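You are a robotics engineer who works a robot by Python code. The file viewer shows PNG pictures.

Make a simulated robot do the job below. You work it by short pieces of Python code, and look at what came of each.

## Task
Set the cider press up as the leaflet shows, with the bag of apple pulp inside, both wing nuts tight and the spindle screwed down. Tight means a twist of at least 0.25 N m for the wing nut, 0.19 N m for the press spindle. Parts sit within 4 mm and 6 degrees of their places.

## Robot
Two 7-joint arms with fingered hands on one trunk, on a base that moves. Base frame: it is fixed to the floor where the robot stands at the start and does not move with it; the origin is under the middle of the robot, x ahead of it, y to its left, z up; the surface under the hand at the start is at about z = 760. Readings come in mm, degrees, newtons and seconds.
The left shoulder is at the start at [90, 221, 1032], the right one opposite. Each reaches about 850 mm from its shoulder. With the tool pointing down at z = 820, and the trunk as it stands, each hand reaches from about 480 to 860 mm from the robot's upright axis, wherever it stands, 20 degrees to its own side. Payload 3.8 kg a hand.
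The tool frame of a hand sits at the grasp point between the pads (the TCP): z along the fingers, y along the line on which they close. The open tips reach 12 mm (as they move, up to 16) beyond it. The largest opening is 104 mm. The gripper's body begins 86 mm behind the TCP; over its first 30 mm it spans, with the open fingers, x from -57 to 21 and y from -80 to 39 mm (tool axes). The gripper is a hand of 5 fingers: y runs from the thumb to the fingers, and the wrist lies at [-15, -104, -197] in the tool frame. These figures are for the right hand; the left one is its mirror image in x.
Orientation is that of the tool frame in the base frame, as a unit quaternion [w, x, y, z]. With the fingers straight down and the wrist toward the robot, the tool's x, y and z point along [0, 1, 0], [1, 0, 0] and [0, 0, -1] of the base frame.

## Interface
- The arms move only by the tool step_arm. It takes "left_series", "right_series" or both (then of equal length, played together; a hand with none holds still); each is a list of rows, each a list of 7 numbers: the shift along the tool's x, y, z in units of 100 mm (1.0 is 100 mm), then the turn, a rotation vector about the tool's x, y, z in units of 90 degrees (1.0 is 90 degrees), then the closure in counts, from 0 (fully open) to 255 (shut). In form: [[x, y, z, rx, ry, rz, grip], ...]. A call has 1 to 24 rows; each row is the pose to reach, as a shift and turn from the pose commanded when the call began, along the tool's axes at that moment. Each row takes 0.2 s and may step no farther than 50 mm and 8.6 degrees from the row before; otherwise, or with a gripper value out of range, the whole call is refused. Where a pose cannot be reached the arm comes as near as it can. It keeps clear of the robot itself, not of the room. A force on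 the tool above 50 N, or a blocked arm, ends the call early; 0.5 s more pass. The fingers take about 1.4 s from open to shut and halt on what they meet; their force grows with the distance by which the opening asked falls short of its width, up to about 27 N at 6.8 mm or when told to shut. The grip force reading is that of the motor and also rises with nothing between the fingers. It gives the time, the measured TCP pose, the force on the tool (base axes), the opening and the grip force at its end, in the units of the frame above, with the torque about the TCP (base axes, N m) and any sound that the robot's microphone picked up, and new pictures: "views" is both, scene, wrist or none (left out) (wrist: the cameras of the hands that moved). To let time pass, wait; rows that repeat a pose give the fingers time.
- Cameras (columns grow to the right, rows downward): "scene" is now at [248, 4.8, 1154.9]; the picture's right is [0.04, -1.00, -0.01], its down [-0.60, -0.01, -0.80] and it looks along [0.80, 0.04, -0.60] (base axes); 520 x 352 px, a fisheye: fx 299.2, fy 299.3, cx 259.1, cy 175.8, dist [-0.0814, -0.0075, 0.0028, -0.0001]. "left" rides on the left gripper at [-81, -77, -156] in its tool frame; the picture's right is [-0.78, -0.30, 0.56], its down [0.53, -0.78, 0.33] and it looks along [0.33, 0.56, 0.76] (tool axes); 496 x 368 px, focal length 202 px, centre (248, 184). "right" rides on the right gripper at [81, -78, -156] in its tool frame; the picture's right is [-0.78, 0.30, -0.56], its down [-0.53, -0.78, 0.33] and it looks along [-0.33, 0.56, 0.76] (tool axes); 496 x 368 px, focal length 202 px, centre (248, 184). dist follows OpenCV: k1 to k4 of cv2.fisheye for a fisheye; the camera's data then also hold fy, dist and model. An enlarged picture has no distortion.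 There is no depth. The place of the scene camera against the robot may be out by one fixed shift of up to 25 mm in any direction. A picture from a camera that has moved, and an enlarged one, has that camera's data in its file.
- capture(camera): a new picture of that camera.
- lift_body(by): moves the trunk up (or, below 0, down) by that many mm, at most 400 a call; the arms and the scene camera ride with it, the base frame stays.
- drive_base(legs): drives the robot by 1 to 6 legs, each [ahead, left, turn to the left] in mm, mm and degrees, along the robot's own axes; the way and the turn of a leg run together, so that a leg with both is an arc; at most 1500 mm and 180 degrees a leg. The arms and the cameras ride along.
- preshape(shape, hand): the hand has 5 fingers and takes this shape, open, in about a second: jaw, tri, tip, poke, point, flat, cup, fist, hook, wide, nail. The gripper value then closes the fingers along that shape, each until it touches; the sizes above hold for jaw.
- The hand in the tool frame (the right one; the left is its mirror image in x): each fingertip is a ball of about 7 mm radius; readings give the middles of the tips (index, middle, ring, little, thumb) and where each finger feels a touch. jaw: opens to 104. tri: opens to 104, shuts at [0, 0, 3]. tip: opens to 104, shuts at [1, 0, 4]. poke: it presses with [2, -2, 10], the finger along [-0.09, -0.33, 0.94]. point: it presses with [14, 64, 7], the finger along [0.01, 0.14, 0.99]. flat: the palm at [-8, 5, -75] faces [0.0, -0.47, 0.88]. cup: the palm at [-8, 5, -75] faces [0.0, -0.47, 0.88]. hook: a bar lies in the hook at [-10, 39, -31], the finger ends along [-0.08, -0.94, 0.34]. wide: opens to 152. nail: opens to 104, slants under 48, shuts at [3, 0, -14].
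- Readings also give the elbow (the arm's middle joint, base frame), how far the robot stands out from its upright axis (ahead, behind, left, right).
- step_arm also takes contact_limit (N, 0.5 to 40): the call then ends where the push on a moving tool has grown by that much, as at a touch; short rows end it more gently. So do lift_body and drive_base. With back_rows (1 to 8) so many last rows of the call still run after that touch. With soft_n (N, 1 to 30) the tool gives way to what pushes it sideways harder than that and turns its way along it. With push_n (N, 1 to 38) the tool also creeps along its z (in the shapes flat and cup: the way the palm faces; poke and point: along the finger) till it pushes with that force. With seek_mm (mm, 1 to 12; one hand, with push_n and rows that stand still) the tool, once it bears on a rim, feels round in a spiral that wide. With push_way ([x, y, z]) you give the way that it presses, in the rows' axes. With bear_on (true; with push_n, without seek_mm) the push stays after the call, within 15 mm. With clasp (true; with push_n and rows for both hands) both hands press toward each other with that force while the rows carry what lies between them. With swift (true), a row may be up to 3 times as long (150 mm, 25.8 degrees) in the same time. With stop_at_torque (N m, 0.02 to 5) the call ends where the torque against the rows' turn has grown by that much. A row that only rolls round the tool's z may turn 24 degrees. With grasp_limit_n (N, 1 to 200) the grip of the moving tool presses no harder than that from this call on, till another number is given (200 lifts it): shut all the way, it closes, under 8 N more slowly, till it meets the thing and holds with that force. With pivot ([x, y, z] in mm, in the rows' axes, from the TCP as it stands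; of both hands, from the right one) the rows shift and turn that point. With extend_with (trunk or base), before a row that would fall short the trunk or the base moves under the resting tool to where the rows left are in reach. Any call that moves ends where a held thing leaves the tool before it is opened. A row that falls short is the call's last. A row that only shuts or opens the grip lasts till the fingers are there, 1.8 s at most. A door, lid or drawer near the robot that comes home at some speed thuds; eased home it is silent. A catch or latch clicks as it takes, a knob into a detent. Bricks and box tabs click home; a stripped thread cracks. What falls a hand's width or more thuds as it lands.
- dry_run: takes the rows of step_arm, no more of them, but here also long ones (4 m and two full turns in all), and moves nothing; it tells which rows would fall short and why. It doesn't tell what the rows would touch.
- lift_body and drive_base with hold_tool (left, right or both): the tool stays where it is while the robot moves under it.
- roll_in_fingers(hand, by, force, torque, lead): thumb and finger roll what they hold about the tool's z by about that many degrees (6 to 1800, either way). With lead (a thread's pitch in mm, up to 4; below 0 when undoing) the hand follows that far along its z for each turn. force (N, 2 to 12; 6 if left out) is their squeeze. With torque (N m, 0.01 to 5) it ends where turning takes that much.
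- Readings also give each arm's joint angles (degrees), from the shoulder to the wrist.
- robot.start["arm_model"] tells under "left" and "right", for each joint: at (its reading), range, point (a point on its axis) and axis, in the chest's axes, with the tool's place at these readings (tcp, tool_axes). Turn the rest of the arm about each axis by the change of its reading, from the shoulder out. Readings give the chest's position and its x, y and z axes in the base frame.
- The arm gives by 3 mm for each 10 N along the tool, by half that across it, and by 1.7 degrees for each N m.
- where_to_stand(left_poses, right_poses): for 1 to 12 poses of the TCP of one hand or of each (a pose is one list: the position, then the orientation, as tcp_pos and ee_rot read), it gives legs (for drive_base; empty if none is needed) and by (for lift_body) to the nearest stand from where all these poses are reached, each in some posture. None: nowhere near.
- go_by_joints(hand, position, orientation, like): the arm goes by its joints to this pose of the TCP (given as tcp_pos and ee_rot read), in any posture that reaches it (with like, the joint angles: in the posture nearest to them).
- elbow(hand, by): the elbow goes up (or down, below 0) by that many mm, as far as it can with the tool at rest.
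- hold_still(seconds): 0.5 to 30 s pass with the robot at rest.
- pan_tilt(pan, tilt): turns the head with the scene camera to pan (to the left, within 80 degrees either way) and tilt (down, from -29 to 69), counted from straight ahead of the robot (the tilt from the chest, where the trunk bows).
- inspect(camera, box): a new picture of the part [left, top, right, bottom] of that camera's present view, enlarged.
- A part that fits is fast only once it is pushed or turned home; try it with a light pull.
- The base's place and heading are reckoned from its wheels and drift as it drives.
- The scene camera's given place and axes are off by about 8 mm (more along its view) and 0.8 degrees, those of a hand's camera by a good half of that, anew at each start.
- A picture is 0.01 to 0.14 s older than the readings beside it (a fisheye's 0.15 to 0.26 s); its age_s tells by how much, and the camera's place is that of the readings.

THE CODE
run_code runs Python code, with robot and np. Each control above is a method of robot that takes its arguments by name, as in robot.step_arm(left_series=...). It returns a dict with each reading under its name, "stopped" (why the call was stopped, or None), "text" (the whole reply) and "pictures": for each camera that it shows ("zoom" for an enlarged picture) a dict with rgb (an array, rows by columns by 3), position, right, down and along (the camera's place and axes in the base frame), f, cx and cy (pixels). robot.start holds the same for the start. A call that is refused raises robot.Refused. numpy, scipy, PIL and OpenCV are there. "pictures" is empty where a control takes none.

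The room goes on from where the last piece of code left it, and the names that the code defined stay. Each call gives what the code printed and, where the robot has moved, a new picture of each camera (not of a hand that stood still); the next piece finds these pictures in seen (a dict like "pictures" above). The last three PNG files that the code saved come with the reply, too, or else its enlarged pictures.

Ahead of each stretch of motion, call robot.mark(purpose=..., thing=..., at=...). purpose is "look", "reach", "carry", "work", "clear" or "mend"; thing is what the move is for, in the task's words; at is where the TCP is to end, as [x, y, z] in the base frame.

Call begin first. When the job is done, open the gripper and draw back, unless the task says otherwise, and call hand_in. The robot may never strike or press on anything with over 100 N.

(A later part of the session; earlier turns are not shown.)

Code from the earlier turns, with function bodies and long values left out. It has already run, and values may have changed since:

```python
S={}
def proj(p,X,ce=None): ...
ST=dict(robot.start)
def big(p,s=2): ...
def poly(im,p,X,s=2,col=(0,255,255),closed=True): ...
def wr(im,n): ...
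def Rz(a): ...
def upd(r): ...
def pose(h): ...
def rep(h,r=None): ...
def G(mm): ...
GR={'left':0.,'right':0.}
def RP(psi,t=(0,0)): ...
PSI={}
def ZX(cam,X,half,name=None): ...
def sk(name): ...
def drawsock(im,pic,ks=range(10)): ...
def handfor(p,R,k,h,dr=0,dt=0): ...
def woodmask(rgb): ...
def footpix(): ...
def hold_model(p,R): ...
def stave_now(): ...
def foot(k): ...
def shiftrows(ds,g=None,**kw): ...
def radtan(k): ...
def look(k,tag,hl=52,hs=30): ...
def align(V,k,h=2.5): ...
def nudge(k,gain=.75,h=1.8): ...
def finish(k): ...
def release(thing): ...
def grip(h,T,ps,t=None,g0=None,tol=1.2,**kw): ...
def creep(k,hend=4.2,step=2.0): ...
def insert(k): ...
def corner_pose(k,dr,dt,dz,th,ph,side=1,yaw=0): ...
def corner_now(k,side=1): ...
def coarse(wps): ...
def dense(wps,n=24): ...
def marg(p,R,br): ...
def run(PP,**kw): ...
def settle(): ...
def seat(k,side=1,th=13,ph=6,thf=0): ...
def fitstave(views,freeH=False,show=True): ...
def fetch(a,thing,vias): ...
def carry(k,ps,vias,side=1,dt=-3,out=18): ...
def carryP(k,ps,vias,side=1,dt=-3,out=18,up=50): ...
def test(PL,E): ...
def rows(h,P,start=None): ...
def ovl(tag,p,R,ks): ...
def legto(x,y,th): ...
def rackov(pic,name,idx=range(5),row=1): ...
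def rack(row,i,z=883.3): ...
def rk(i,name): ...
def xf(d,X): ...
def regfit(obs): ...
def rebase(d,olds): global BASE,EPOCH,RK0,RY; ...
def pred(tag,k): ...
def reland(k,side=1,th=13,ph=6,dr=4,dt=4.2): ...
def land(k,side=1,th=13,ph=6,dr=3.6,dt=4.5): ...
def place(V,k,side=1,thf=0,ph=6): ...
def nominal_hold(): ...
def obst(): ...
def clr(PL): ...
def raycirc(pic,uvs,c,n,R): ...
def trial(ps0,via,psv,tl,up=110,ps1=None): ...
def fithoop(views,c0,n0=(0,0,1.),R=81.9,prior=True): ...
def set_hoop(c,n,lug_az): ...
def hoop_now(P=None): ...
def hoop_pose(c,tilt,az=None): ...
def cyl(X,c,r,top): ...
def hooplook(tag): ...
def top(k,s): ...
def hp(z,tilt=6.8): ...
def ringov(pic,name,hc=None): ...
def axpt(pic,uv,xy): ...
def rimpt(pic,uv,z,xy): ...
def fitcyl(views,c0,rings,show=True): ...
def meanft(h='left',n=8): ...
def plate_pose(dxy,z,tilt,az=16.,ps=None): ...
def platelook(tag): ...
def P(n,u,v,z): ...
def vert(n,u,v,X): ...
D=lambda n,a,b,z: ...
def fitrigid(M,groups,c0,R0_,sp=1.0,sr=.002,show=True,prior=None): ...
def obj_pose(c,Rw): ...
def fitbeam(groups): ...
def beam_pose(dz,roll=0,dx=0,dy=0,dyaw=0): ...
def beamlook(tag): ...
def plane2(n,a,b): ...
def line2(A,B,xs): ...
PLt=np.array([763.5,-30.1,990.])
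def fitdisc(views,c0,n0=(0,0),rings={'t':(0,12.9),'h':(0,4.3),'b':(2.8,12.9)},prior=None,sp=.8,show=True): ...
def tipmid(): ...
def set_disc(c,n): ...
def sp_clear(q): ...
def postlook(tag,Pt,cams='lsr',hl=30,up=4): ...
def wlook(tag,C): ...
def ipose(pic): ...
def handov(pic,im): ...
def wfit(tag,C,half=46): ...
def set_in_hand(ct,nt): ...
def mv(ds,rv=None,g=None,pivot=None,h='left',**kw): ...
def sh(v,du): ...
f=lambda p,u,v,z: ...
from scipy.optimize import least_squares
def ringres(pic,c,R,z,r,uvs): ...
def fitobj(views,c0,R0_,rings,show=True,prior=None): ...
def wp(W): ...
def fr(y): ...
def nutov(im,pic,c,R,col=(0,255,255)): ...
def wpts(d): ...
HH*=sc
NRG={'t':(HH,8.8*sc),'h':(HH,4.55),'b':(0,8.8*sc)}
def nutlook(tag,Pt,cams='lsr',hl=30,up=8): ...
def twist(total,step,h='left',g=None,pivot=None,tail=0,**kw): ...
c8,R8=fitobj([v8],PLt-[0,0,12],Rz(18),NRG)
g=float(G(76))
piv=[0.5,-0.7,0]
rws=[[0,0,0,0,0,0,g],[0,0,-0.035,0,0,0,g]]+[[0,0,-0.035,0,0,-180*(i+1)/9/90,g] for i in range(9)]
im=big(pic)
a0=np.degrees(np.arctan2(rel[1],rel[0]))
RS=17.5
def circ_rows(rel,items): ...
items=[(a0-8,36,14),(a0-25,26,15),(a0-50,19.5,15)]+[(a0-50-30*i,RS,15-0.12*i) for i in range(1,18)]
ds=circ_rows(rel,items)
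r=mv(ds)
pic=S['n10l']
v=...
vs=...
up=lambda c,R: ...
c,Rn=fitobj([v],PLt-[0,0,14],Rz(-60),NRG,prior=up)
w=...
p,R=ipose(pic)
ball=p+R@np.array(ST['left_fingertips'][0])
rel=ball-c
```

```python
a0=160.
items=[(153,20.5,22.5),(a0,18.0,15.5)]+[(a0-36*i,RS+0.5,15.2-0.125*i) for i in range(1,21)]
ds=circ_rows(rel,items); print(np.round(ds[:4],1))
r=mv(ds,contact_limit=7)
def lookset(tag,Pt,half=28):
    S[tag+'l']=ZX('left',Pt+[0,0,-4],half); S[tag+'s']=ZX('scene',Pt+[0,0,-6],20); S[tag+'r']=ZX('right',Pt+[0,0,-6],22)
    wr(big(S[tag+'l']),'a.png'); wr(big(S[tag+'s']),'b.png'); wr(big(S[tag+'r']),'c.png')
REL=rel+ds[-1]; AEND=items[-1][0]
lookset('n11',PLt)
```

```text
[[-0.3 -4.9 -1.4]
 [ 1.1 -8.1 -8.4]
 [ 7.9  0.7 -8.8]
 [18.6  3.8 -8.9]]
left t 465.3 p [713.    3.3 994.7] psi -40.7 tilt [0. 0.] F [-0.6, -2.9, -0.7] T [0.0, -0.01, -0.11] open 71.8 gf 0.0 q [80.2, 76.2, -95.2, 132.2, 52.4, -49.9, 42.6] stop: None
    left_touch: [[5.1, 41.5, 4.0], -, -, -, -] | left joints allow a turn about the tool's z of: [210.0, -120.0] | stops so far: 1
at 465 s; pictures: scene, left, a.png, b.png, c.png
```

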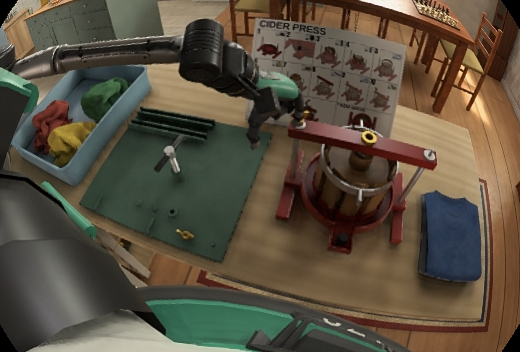

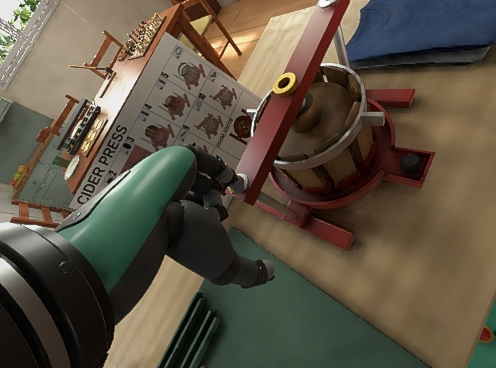

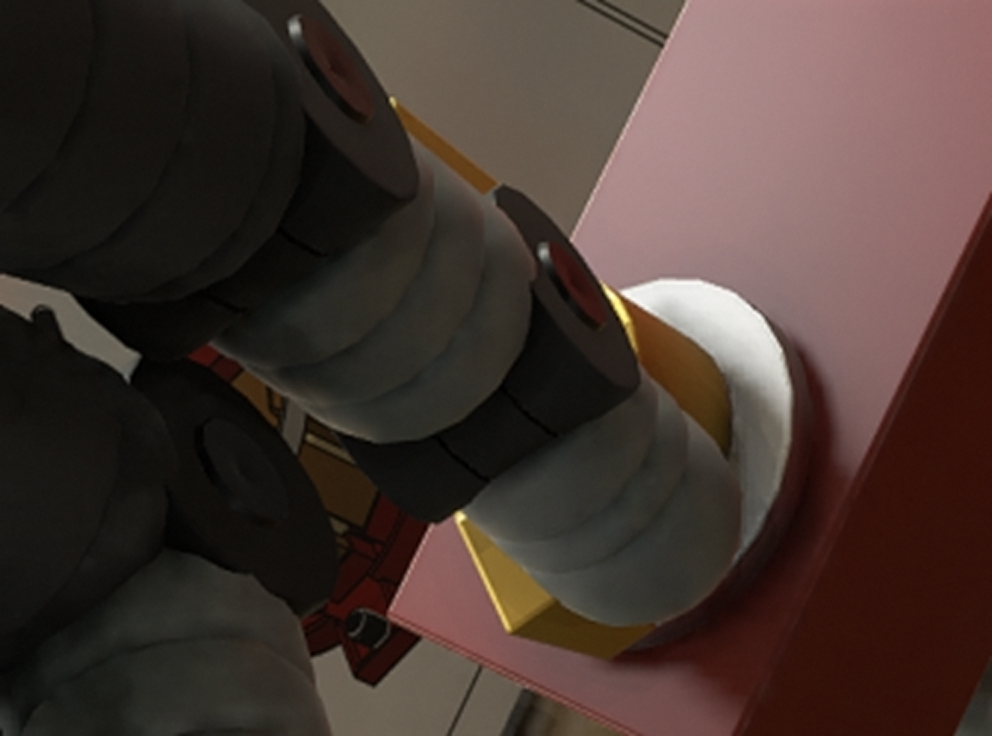

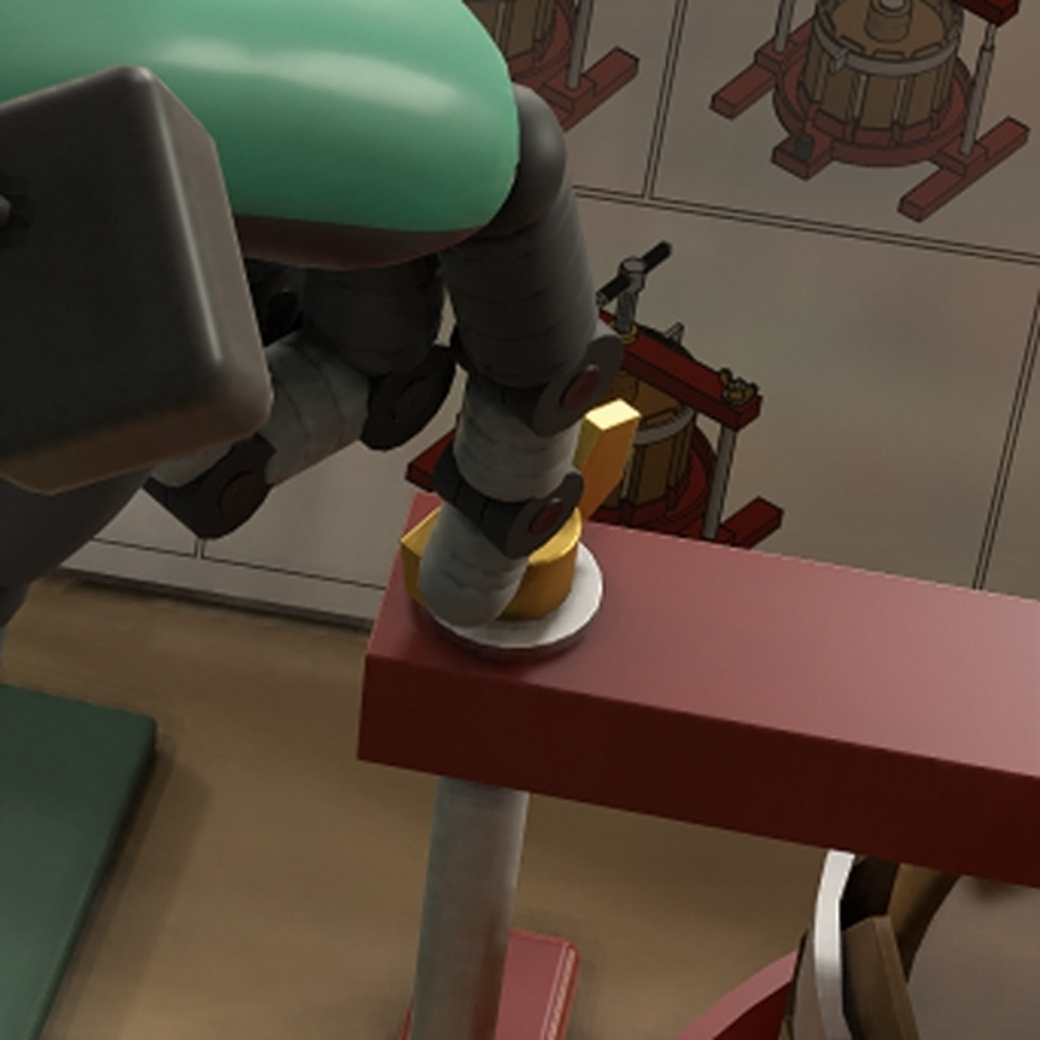

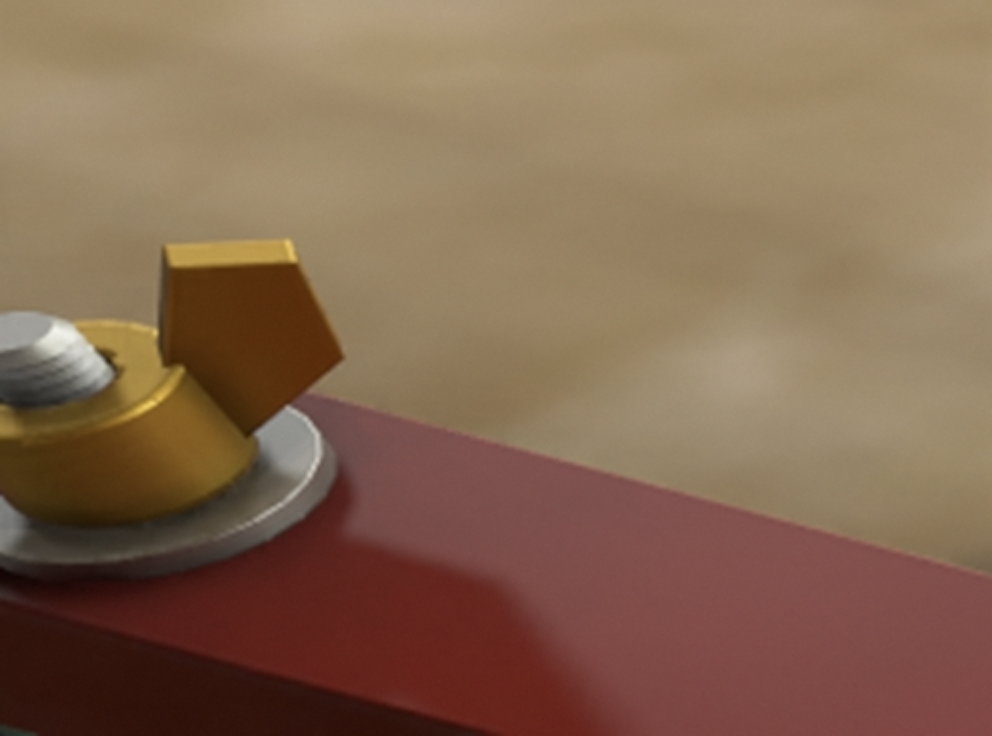

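```python
def gapfit(pic,nut,wash,Pt,az):
    # washer first (on the post's axis, level), then the nut on the same axis
    def fw(y):
        c=Pt+np.array([y[0],y[1],-18.7]); return np.array(ringres(pic,c,np.eye(3),0,12.9,wash['t'])+ringres(pic,c,np.eye(3),-2.8,12.9,wash['b']))
    o=least_squares(lambda y:fw(y-100),[100,100],diff_step=1e-3); cw=Pt+np.r_[o.x-100,-18.7]
    def fn(y):
        c=cw+[0,0,y[0]]; R=Rz(y[1]); r=ringres(pic,c,R,HH,NRG['t'][1],nut['t'])+ringres(pic,c,R,0,NRG['t'][1],nut['b'])
        for X,uv in nut.get('pts',[]): r+=list(np.array(proj(pic,c+R@np.array(X))).ravel()*2-uv)
        return np.array(r+[0.001*(y[1]-az)])
    o2=least_squares(lambda y:fn(y-100),[103,100+az],diff_step=1e-4,loss='soft_l1',f_scale=2); y=o2.x-100
    print('washer off',np.round(cw-Pt,1),'gap %.2f az %.1f rms %.1f %.1f'%(y[0],y[1],np.sqrt(np.mean(o.fun**2)),np.sqrt(np.mean(o2.fun**2)))); return y
gapfit(S['n11r'],{'t':[(20,441),(80,432),(140,410),(175,380),(100,321)],'b':[(60,520),(110,523),(170,511),(220,488),(252,462)],'pts':wpts({'ni+':(162,246),'no+':(290,239),'no-':(297,262),'ni-':(169,268)})},
  {'t':[(305,418),(324,450),(300,490),(240,527),(160,555),(80,565),(20,560)],'b':[(335,480),(300,520),(230,555),(140,576),(60,578)]},PLt,-42)
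gapfit(S['n10r'],{'t':[(20,429),(80,420),(130,400),(155,378),(80,312)],'b':[(50,514),(100,516),(160,503),(210,478),(238,452)],'pts':wpts({'ni+':(153,260),'no+':(280,267),'no-':(274,293),'ni-':(147,284)})},
  {'t':[(305,426),(324,460),(300,499),(240,536),(160,563),(80,574),(20,569)],'b':[(336,488),(300,529),(230,564),(140,585),(60,586)]},PLt,-58)
```

```text
washer off [ -1.    1.1 -18.7] gap 1.04 az -40.8 rms 3.3 2.1
washer off [ -1.9   1.9 -18.7] gap 3.20 az -57.0 rms 3.2 1.8
at 465 s; pictures: none, as the robot has not moved
```

```python
items=[(AEND-30*i,RS+0.5,REL[2]-0.1*i) for i in range(1,21)]
ds=circ_rows(REL,items)
r=mv(ds,contact_limit=5)
print(ST['left_fingertips'])
lookset('n12',PLt)
```

```text
left t 470.2 p [717.9 -13.1 992.8] psi -40.6 tilt [0. 0.] F [3.5, -3.4, 1.3] T [-0.01, -0.02, 0.0] open 73.7 gf 0.0 q [78.4, 72.7, -93.2, 130.8, 50.8, -51.5, 44.9] stop: stopped in row 11 (left hand): the force on the tool changed by as much as was asked; the commanded pose now lies on the row's line, as far along as the tool got
    left_touch: [[0.5, 40.1, 4.5], -, -, -, -] | left joints allow a turn about the tool's z of: [210.0, -120.0] | stops so far: 1 | stopped in row 11 (left hand): the force on the tool changed by as much as was asked; the commanded pose now lies on the row's line, as far along as the tool got
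[[-1.6, 45.1, 4.2], [9.4, -3.3, -47.6], [24.9, -7.3, -55.9], [37.1, -7.6, -61.9], [-0.4, -46.2, 2.8]]
at 470 s; pictures: scene, left, a.png, b.png, c.png
```

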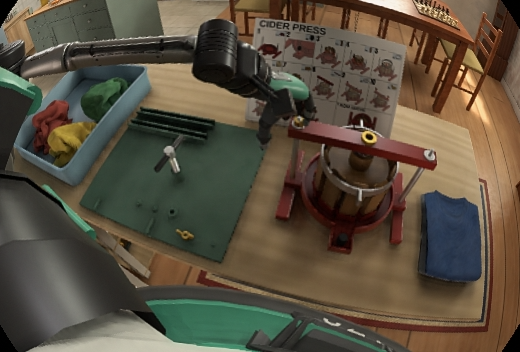

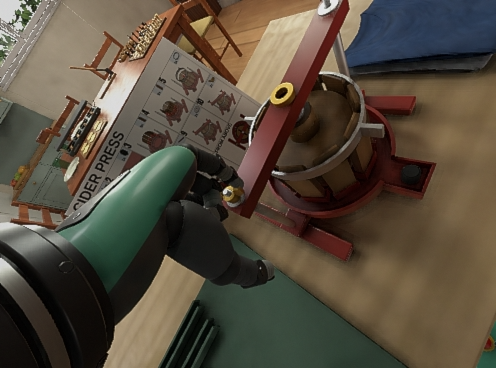

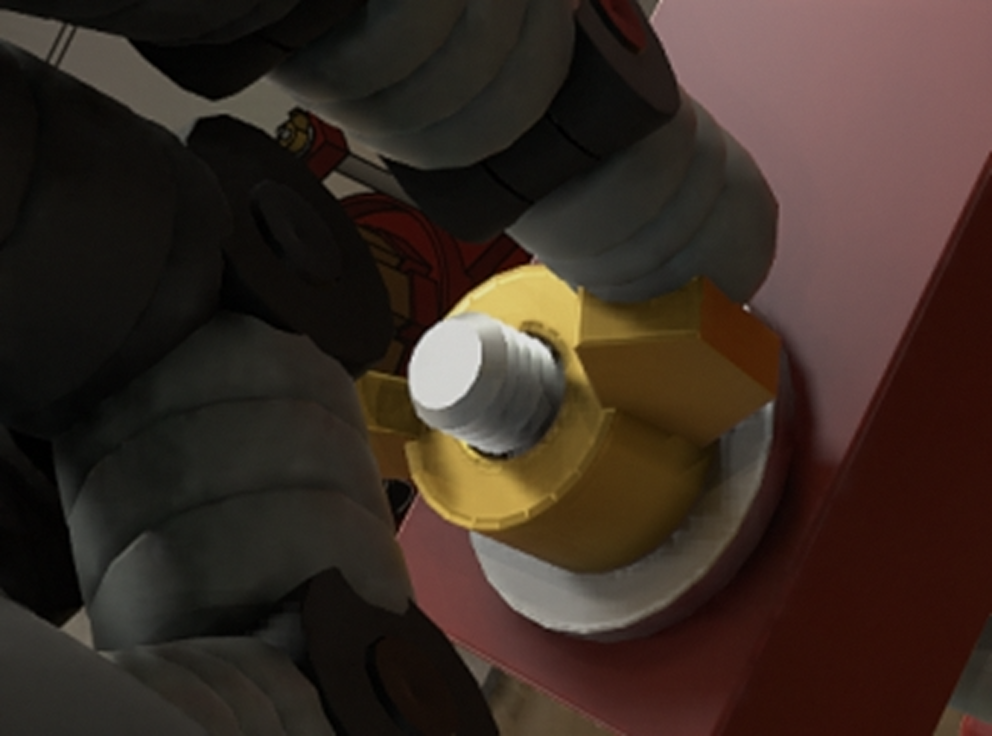

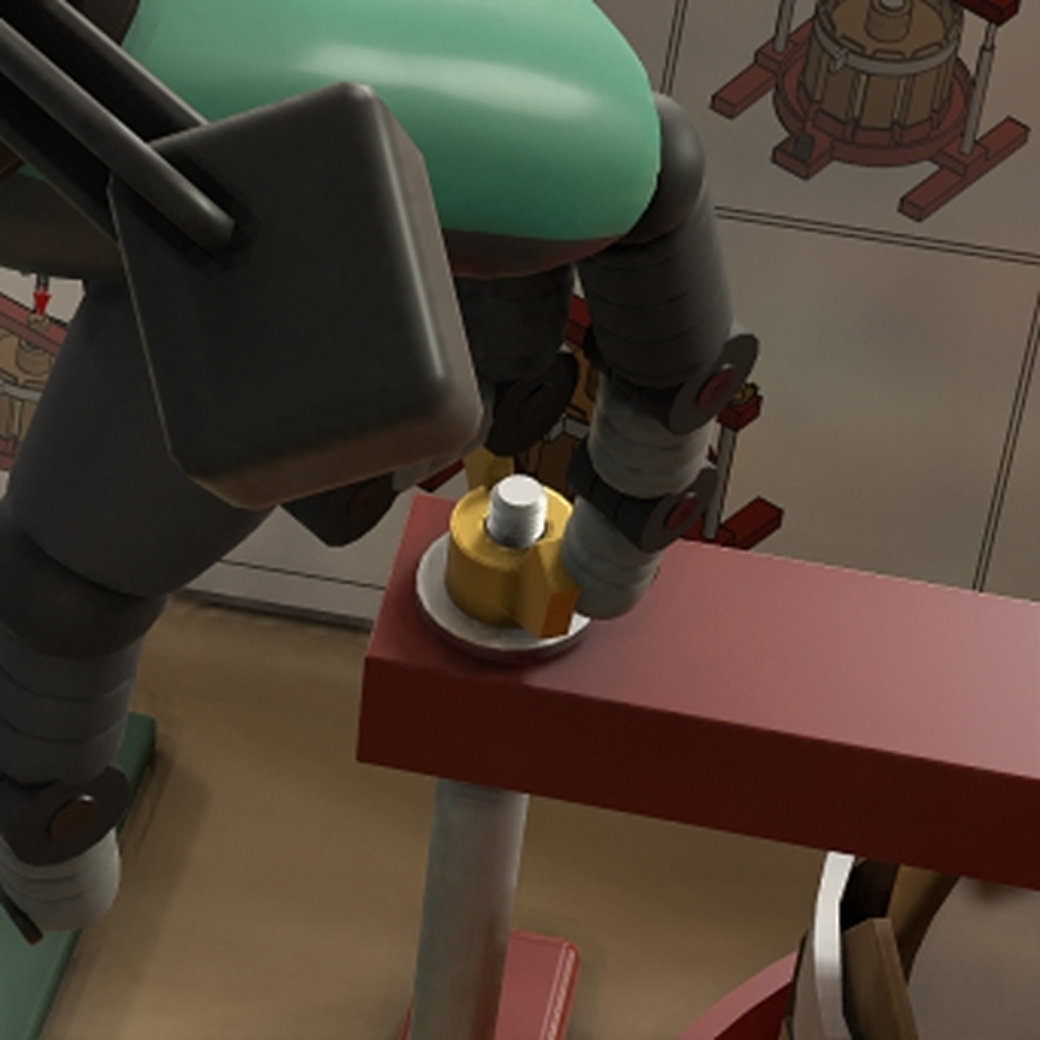

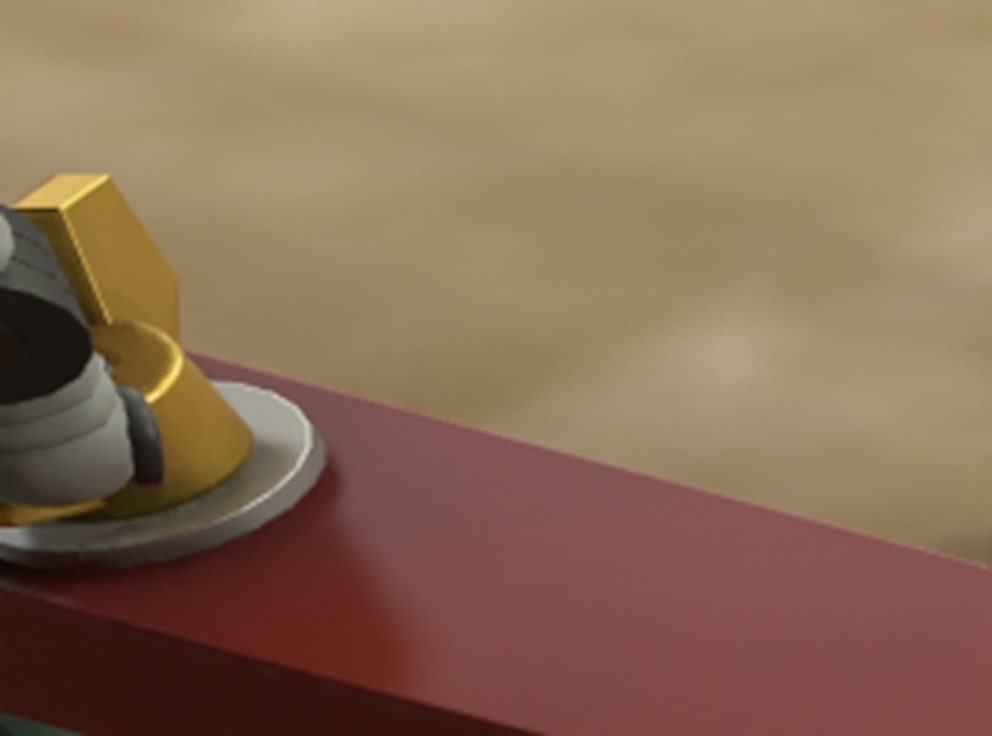

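```python
pic=S['n12l']
v=(pic,{'t':[(530,265),(490,279),(455,305),(408,465),(430,508),(470,529),(510,527),(555,502),(595,452),(612,412)],'b':[(570,572),(620,570),(670,540),(705,495)],
 'pts':wpts({'ni+':(580,288),'ni-':(577,343),'no+':(702,277),'no-':(698,335)})})
c,Rn=fitobj([v],PLt-[0,0,18],Rz(-153),NRG,prior=up)
w=fitdisc([(pic,{'t':[(472,545),(490,590),(535,625),(590,636),(650,620),(705,578),(750,510),(772,440)]})],PLt-[0,0,18.7],prior=lambda c_,n:[(c_[0]-c[0])*5,(c_[1]-c[1])*5,n[0]*300,n[1]*300])
print('gap',c[2]-w[0][2])
p,R=ipose(pic); print('ipose',p,'reading',pose('left')[0]); ball=p+R@np.array([0.3,45.2,4.4]); rel=ball-c; print('ball rel',rel,np.hypot(*rel[:2]),np.degrees(np.arctan2(rel[1],rel[0])))
```

```text
c [762.9  -28.9  972.75] n [ 0. -0.  1.] tilt 0.1 az -154.3 rms 1.55
centre [762.89 -28.89 972.47] n [-0. -0.  1.] tilt 0.0 rms 0.31
gap 0.2763957485365154
ipose [717.87 -12.83 992.6 ] reading [717.9 -13.1 992.8]
ball rel [-10.49 -13.1   15.45] 16.78256605175403 -128.6968516724998
at 470 s; pictures: none, as the robot has not moved
```

```python
def pinch_in(h,c,p,rel,psi0,psi1,o0,o1,zb=8.0,n=10,r1=None):
    "from index-at-wing to a centred pinch; c,p in one picture's frame; returns base-frame shifts, rotvecs, grips"
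    a0=np.degrees(np.arctan2(rel[1],rel[0])); a0=psi1+((a0-psi1+180)%360-180); r0=np.hypot(*rel[:2]); y1=(o1+15)/2; r1=y1+0.6
    ds=[];rv=[];gs=[]
    for i in range(1,n+1):
        u=i/n; s=min(1,u*2.5); ps=psi0+(psi1-psi0)*u; o=o0+(o1-o0)*u
        a=np.radians(a0+(psi1-a0)*s); rr=r0+(r1-r0)*s; z=rel[2]+(zb-rel[2])*u**2
        ball=c+np.array([rr*np.cos(a),rr*np.sin(a),z]); T_=ball-RP(ps)@np.array([0.3 if h=='left' else -0.3,(o+15)/2,4.5])
        ds.append(T_-p); rv.append(np.array([0,0,ps-psi0])); gs.append(float(G(o)))
        th=T_+RP(ps)@np.array([0,-(o+15)/2,3])-c; print(i,np.round(ds[-1],1),round(ps),'thumb r %.0f az %.0f'%(np.hypot(*th[:2]),np.degrees(np.arctan2(th[1],th[0]))))
    return ds,rv,gs
ds,rv,gs=pinch_in('left',c,p,rel,-40.6,-115,76,25)
assert max(np.linalg.norm(np.diff(np.array([np.zeros(3)]+ds),axis=0),axis=1))<15
mv(ds+[ds[-1]],rv=rv+[rv[-1]],g=gs+[gs[-1]]); PSI['left']=-115.
print(ST['left_fingertips'])
pic=ZX('left',PLt+[0,0,-8],34); S['n13l']=pic; im=big(pic); q=handov(pic,im); poly(im,pic,np.array(q),col=(255,255,0),closed=False); wr(im,'a.png')
S['n13s']=ZX('scene',PLt+[0,0,-6],20); wr(big(S['n13s']),'b.png')
```

```text
1 [5.8 1.2 0. ] -48 thumb r 84 az 144
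2 [12.   1.2 -0.2] -55 thumb r 75 az 138
3 [18.2  0.2 -0.6] -63 thumb r 67 az 131
4 [24.2 -1.6 -1.1] -70 thumb r 58 az 124
5 [29.1 -2.8 -1.8] -78 thumb r 51 az 117
6 [33.5 -4.7 -2.6] -85 thumb r 44 az 109
7 [37.3 -7.1 -3.6] -93 thumb r 37 az 100
8 [ 40.4 -10.   -4.7] -100 thumb r 31 az 90
9 [ 42.8 -13.1  -5.9] -108 thumb r 25 az 79
10 [ 44.5 -16.5  -7.4] -115 thumb r 19 az 66
left t 472.9 p [762.2 -27.4 985.6] psi -114.7 tilt [0. 0.] F [-0.2, 0.0, 1.2] T [0.02, 0.01, 0.02] open 23.9 gf 3.8 q [78.2, 53.7, -87.1, 90.5, 117.2, -67.3, -72.2] stop: None
    left_touch: [[-4.5, 11.5, 2.8], -, -, -, [0.9, -8.6, 2.9]] | left joints allow a turn about the tool's z of: [120.0, -210.0] | stops so far: 1
[[-1.0, 15.4, 2.4], [8.7, -2.9, -58.8], [24.7, -4.5, -64.8], [37.0, -6.1, -70.9], [-0.7, -14.6, 1.0]]
at 473 s; pictures: scene, left, a.png, b.png
```

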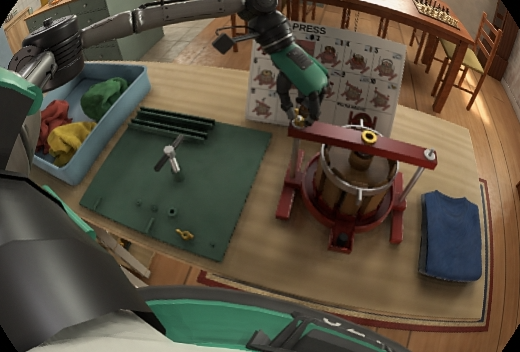

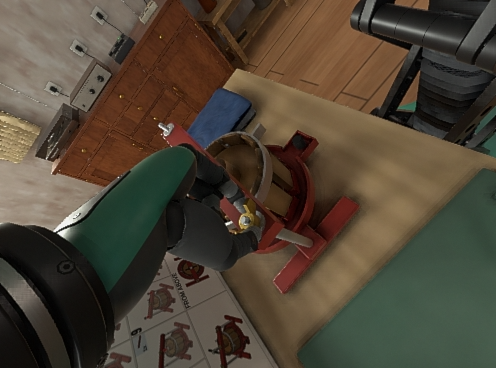

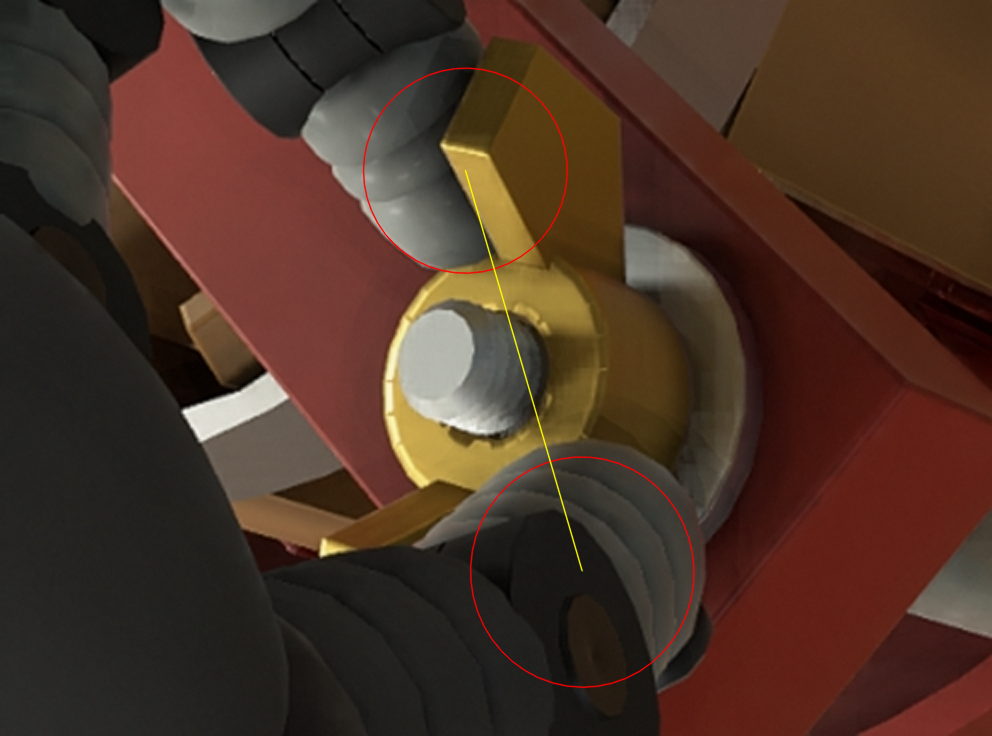

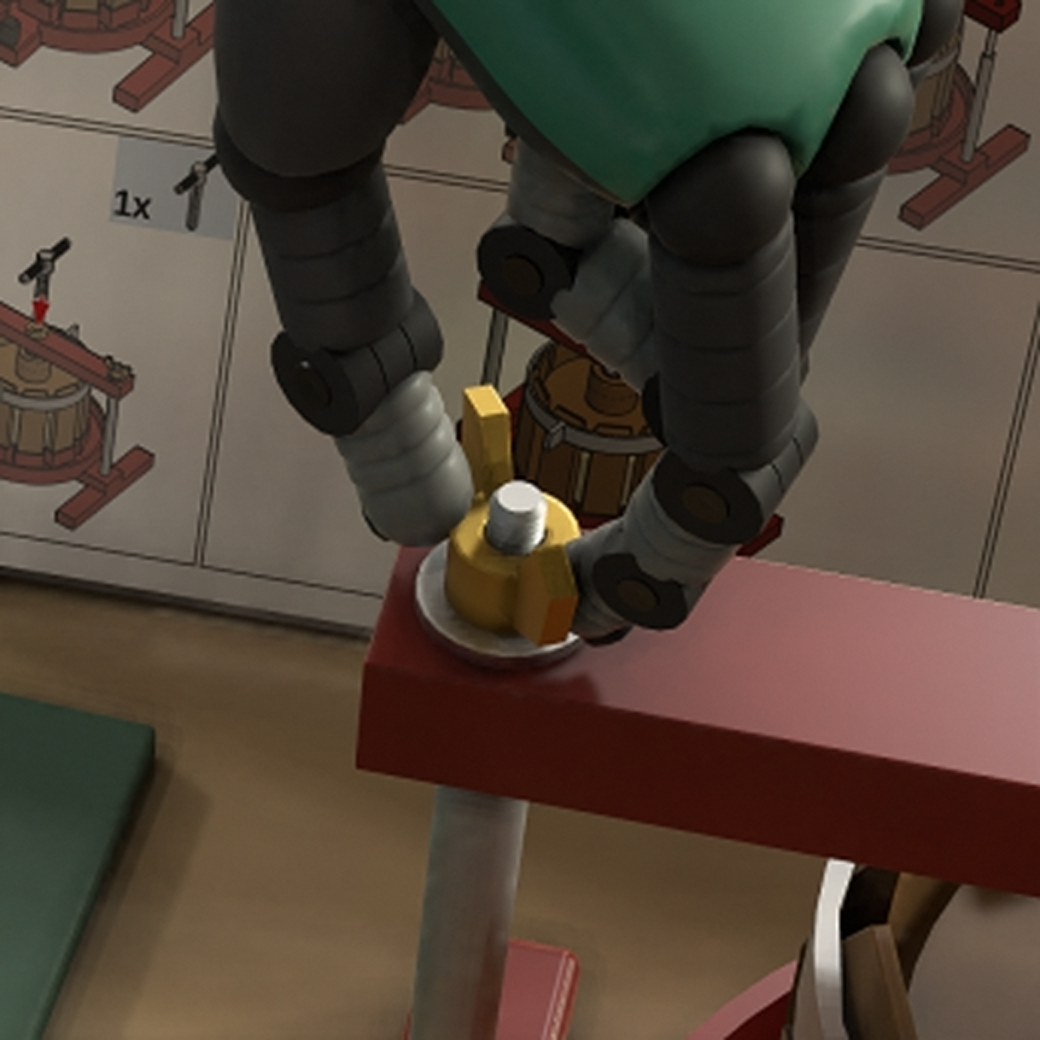

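```python
mv([np.zeros(3)]*2,g=255,grasp_limit_n=20)
print(ST['left_fingertips'])
r=twist(84,3.5,pivot=[0.3,-0.3,0],stop_at_torque=0.33)
print(ST['left_fingertips'])
Ts=[]
for i in range(3):
    settle(); Ts.append(ST['left_ft_torque']+ST['left_mean force'])
print(np.round(np.array(Ts),2))
pic=ZX('left',PLt+[0,0,-8],34); S['n14l']=pic; im=big(pic); wr(im,'a.png')
S['n14s']=ZX('scene',PLt+[0,0,-6],20); wr(big(S['n14s']),'b.png')
```

```text
left t 473.9 p [762.5 -27.6 985.4] psi -114.6 tilt [ 0.2  -0.16] F [0.9, -0.6, 0.2] T [0.0, 0.0, 0.04] open 18.9 gf 18.4 q [78.2, 53.8, -87.1, 90.5, 117.1, -67.3, -72.1] stop: None
    left_mean force: [0.62, -0.91, 0.9] | left_touch: [[-2.8, 9.5, 3.3], -, -, -, [0.8, -7.9, 1.6]] | right_mean force: [0.16, 0.17, -0.14] | left joints allow a turn about the tool's z of: [120.0, -210.0] | stops so far: 1
[[-0.5, 14.4, 3.1], [8.8, -3.0, -59.2], [24.7, -4.5, -64.8], [36.6, -5.0, -70.0], [-1.6, -12.9, 1.5]]
left t 481.0 p [760.6 -32.4 989.5] psi 161.6 tilt [ 0.36 -0.3 ] F [-0.1, -8.4, 7.6] T [-0.06, -0.22, 0.24] open 12.8 gf 19.9 q [83.6, 27.0, -92.8, 66.2, 108.1, -110.5, -141.0] stop: None
    left_touch: [[-6.3, 8.8, 4.5], -, -, -, [-2.7, -8.0, 7.3]] | left joints allow a turn about the tool's z of: [40.0, -290.0] | stops so far: 1
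[[-2.6, 11.1, 3.1], [8.4, -2.0, -58.0], [24.7, -4.5, -64.8], [36.6, -5.0, -70.0], [-4.3, -7.8, -0.4]]
[[-0.1  -0.22  0.26  0.06 -7.98  8.77]
 [-0.05 -0.27  0.22  0.3  -8.97  8.26]
 [-0.08 -0.23  0.2   0.16 -8.07  8.59]]
at 483 s; pictures: scene, left, a.png, b.png
```

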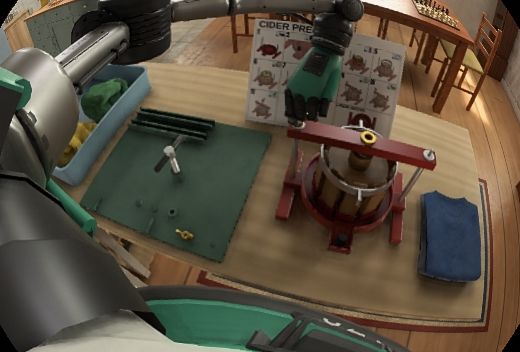

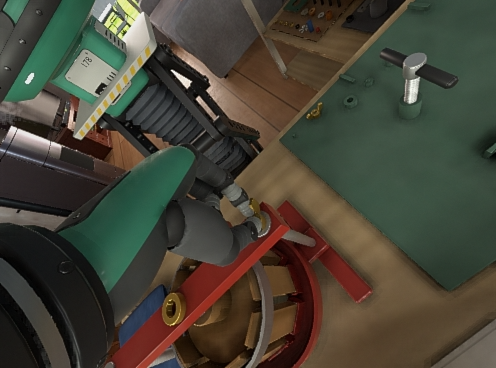

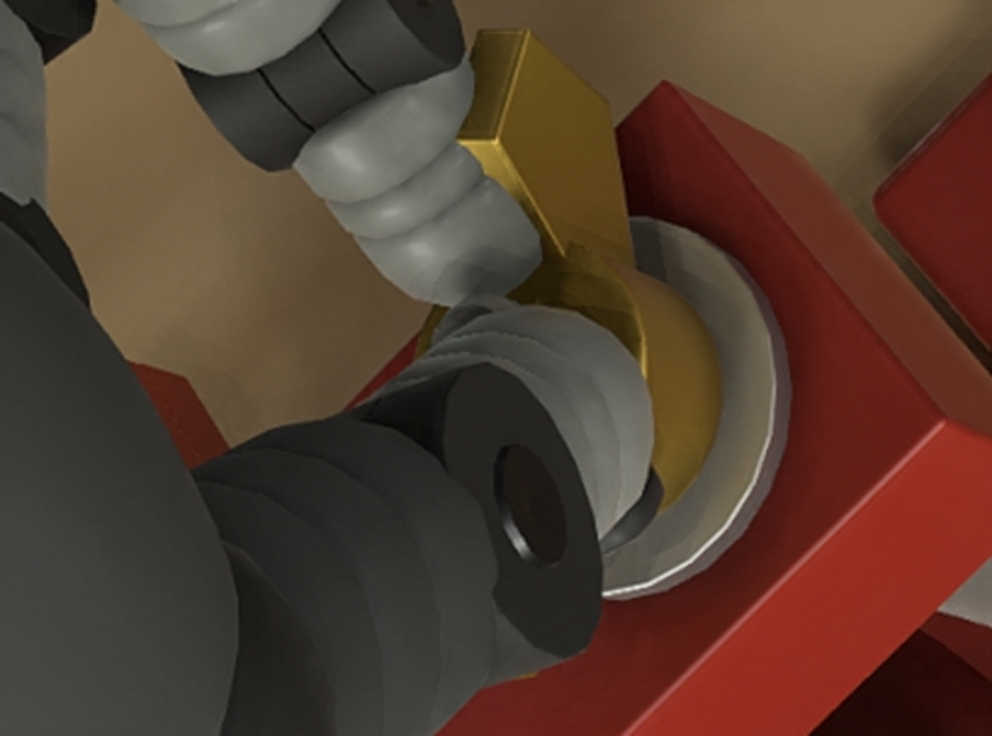

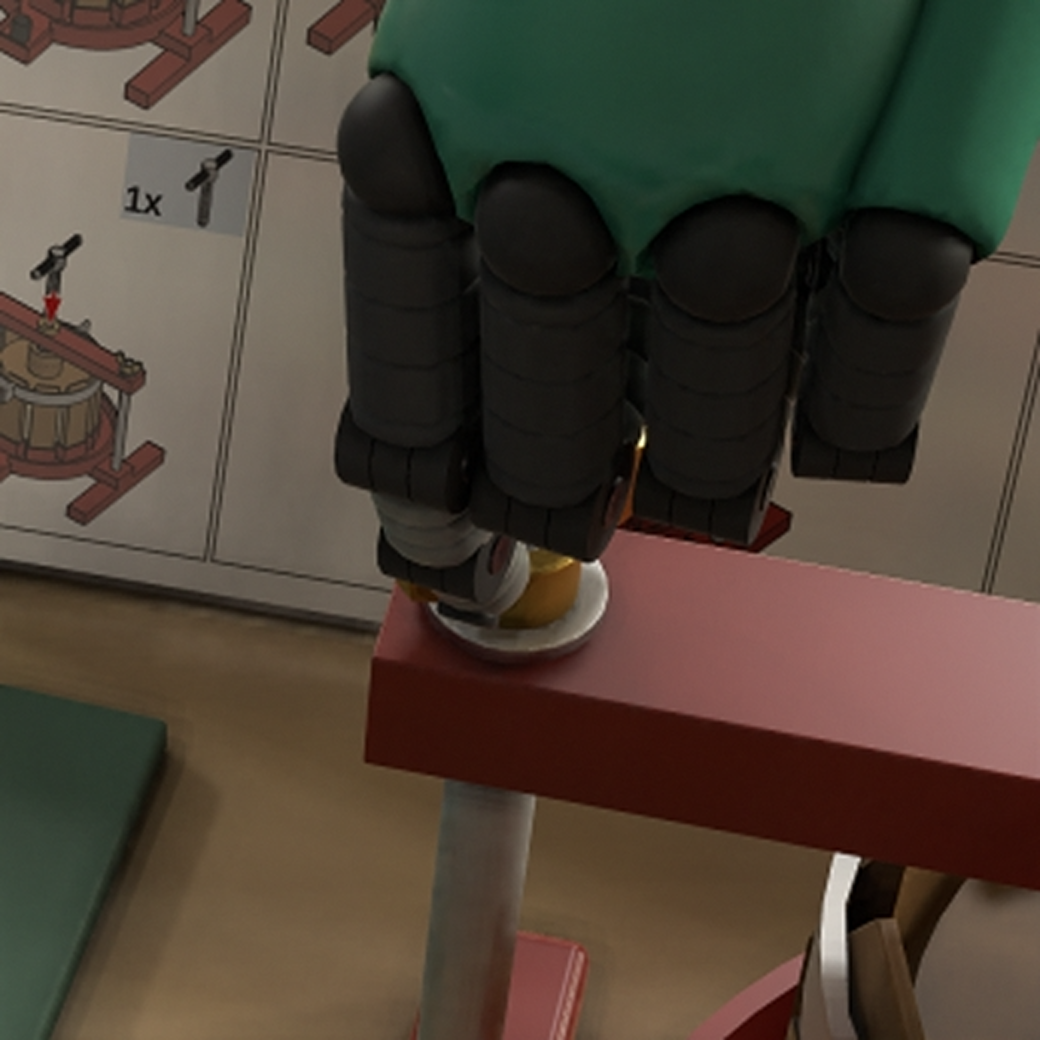

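```python
g=float(G(54)); piv=[0.3,-0.3,0]; g1=float(G(24))
back=190
rws=[[0,0,-0.01,0,0,0,g],[0,0,-0.04,0,0,0,g]]+[[0,0,-0.04,0,0,-back*(i+1)/9/90,g] for i in range(9)]
rws+=[rws[-1][:6]+[g1]]
r=upd(robot.step_arm(left_series=rws,pivot=piv,grasp_limit_n=8)); GR['left']=g1; rep('left',r); PSI['left']=-8.
print(ST['left_fingertips'])
pic=ZX('left',PLt+[0,0,-6],34); S['n15l']=pic; im=big(pic); q=handov(pic,im); poly(im,pic,np.array(q),col=(255,255,0),closed=False); wr(im,'a.png')
S['n15s']=ZX('scene',PLt+[0,0,-6],20); wr(big(S['n15s']),'b.png')
S['n15r']=ZX('right',PLt+[0,0,-6],22); wr(big(S['n15r']),'c.png')
```

```text
left t 487.0 p [761.2 -27.5 989.4] psi -8.8 tilt [0.1  0.24] F [-0.2, 0.3, -0.1] T [0.0, 0.02, 0.0] open 21.0 gf 0.0 q [74.1, 58.5, -87.1, 123.9, 39.2, -75.4, 78.4] stop: None
    left joints allow a turn about the tool's z of: [230.0, -100.0] | stops so far: 1
[[-0.2, 18.8, 4.6], [9.3, -3.3, -46.5], [24.9, -7.2, -55.8], [36.8, -9.2, -60.9], [-0.4, -20.4, 2.4]]
at 487 s; pictures: scene, left, a.png, b.png, c.png
```

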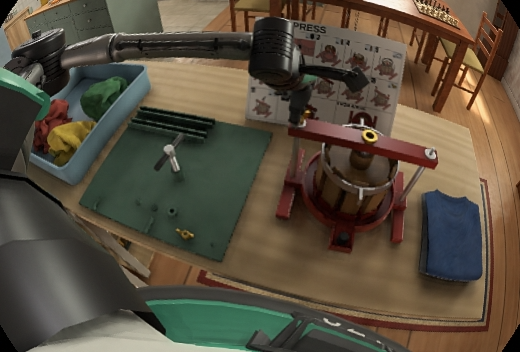

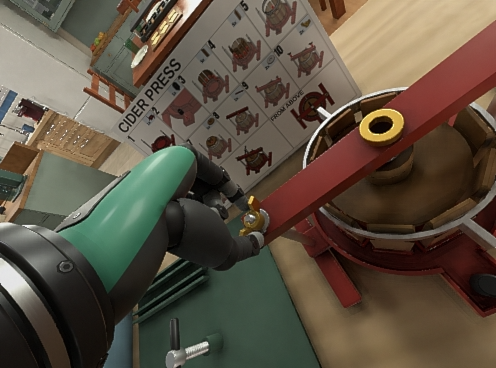

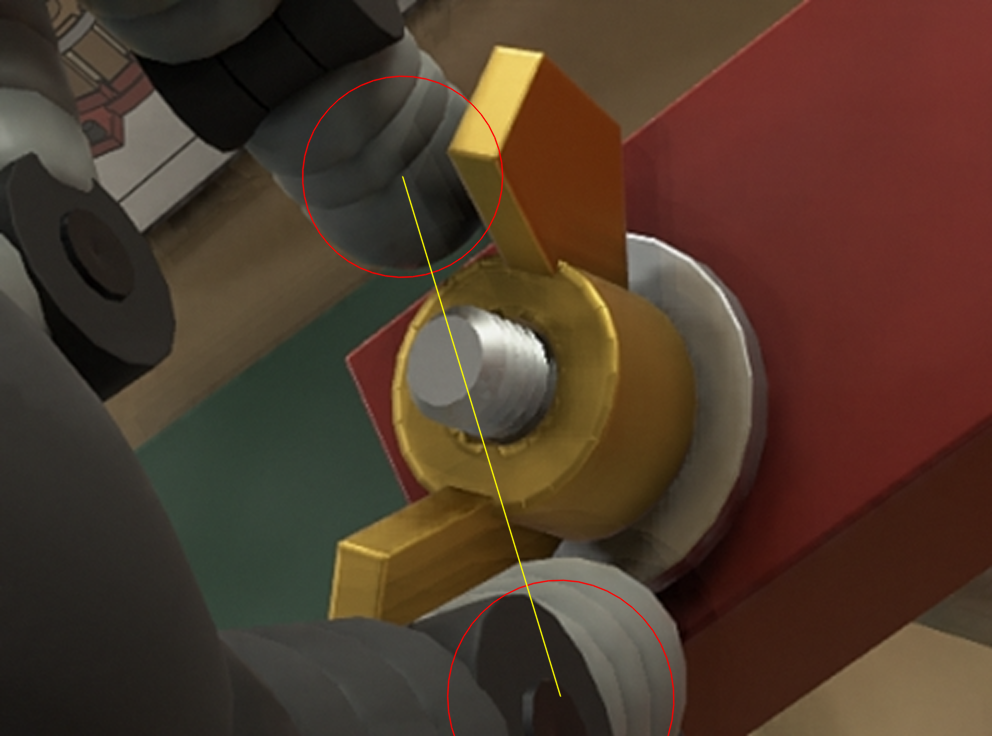

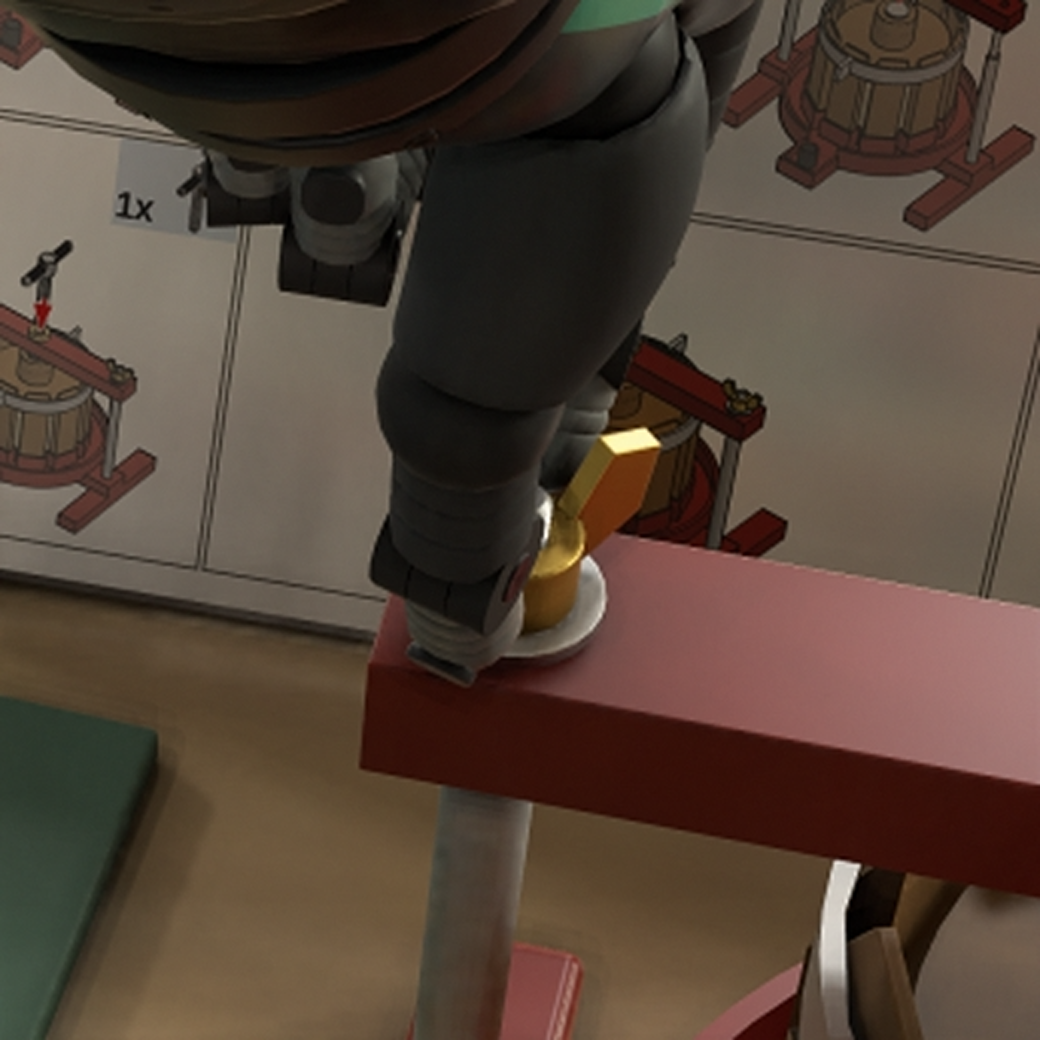

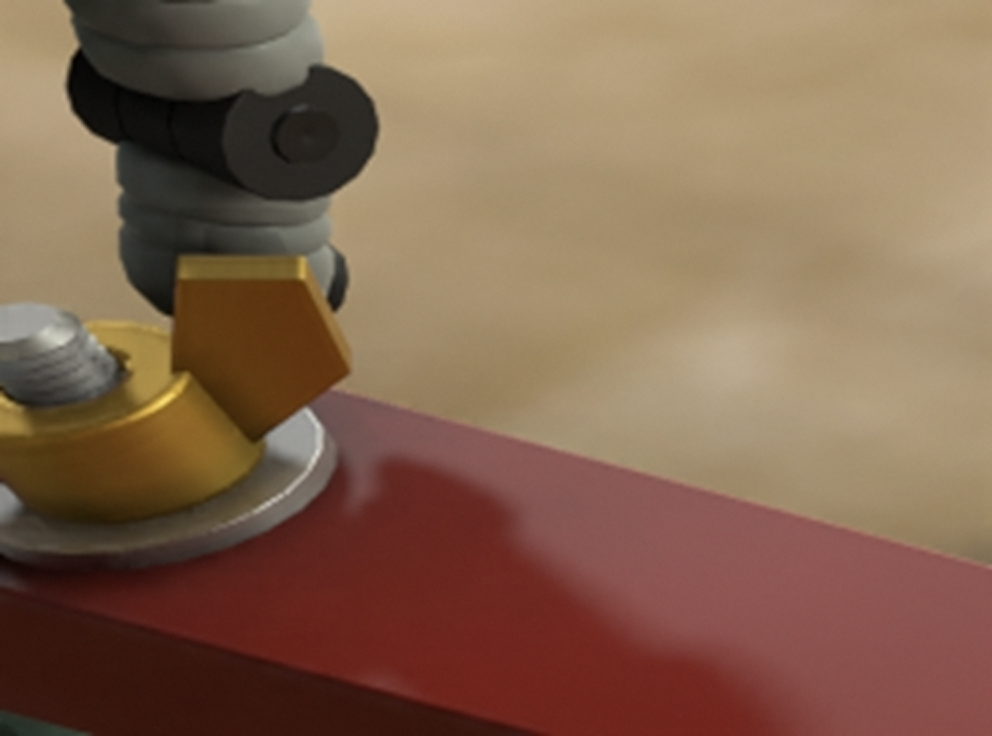

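```python
pic=S['n15l']
v=(pic,{'t':[(565,263),(600,300),(618,355),(613,410),(590,460),(555,495),(525,507),(393,400),(398,355),(425,300),(470,265),(402,455),(425,488)],'b':[(680,340),(695,400),(680,465),(640,520),(590,540)],
 'pts':wpts({'no+':(497,46),'no-':(543,53),'ni-':(498,160),'ni+':(449,153),'fi+':(339,542),'fi-':(388,556)})})
c,Rn=fitobj([v],PLt-[0,0,18],Rz(-50),NRG,prior=up)
p,R=ipose(pic); print('nut in tool',R.T@(c-p),p)
```

```text
c [763.41 -29.26 971.36] n [-0.01 -0.01  1.  ] tilt 0.8 az -47.6 rms 1.28
nut in tool [-1.18  2.47 17.73] [761.17 -27.8  989.1 ]
at 487 s; pictures: none, as the robot has not moved
```

```python
g=GR['left']; s=np.array([-0.9,2.7,0.5])/100
rws=[[*(s*.5),0,0,0,g],[*s,0,0,2/90,g]]+[[*s,0,0,(2+3.8*i)/90,g] for i in range(1,23)]
rws=[[float(a) for a in r_] for r_ in rws]
r=upd(robot.step_arm(left_series=rws,pivot=[-0.3,-0.2,0],stop_at_torque=0.34,grasp_limit_n=20)); rep('left',r)
print(ST['left_fingertips'])
settle(); print(ST['left_ft_torque'],ST['left_mean force'],ST['left_tcp_pos'])
pic=ZX('left',PLt+[0,0,-6],34); S['n16l']=pic; im=big(pic); wr(im,'a.png')
S['n16s']=ZX('scene',PLt+[0,0,-6],20); wr(big(S['n16s']),'b.png')
```

```text
left t 491.0 p [766.  -30.  990.1] psi -47.7 tilt [0.02 0.26] F [0.5, -0.3, 0.6] T [-0.02, -0.06, 0.24] open 22.5 gf 1.4 q [75.7, 65.8, -88.2, 118.0, 61.4, -47.9, 27.7] stop: stopped in row 13 (left hand): the torque grew by the amount asked; the commanded pose is now the measured one
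    left_touch: [[-2.8, 18.7, 3.9], -, -, -, [-1.8, -19.8, 0.4]] | left joints allow a turn about the tool's z of: [190.0, -140.0] | stops so far: 1 | stopped in row 13 (left hand): the torque grew by the amount asked; the commanded pose is now the measured one
[[-0.2, 18.8, 4.6], [7.9, -4.1, -52.0], [24.8, -5.6, -60.9], [37.0, -7.0, -65.7], [-7.9, -18.5, 2.7]]
[0.02, -0.02, 0.24] [-1.25, -0.39, 0.29] [766.0, -30.0, 989.9]
at 492 s; pictures: scene, left, a.png, b.png
```

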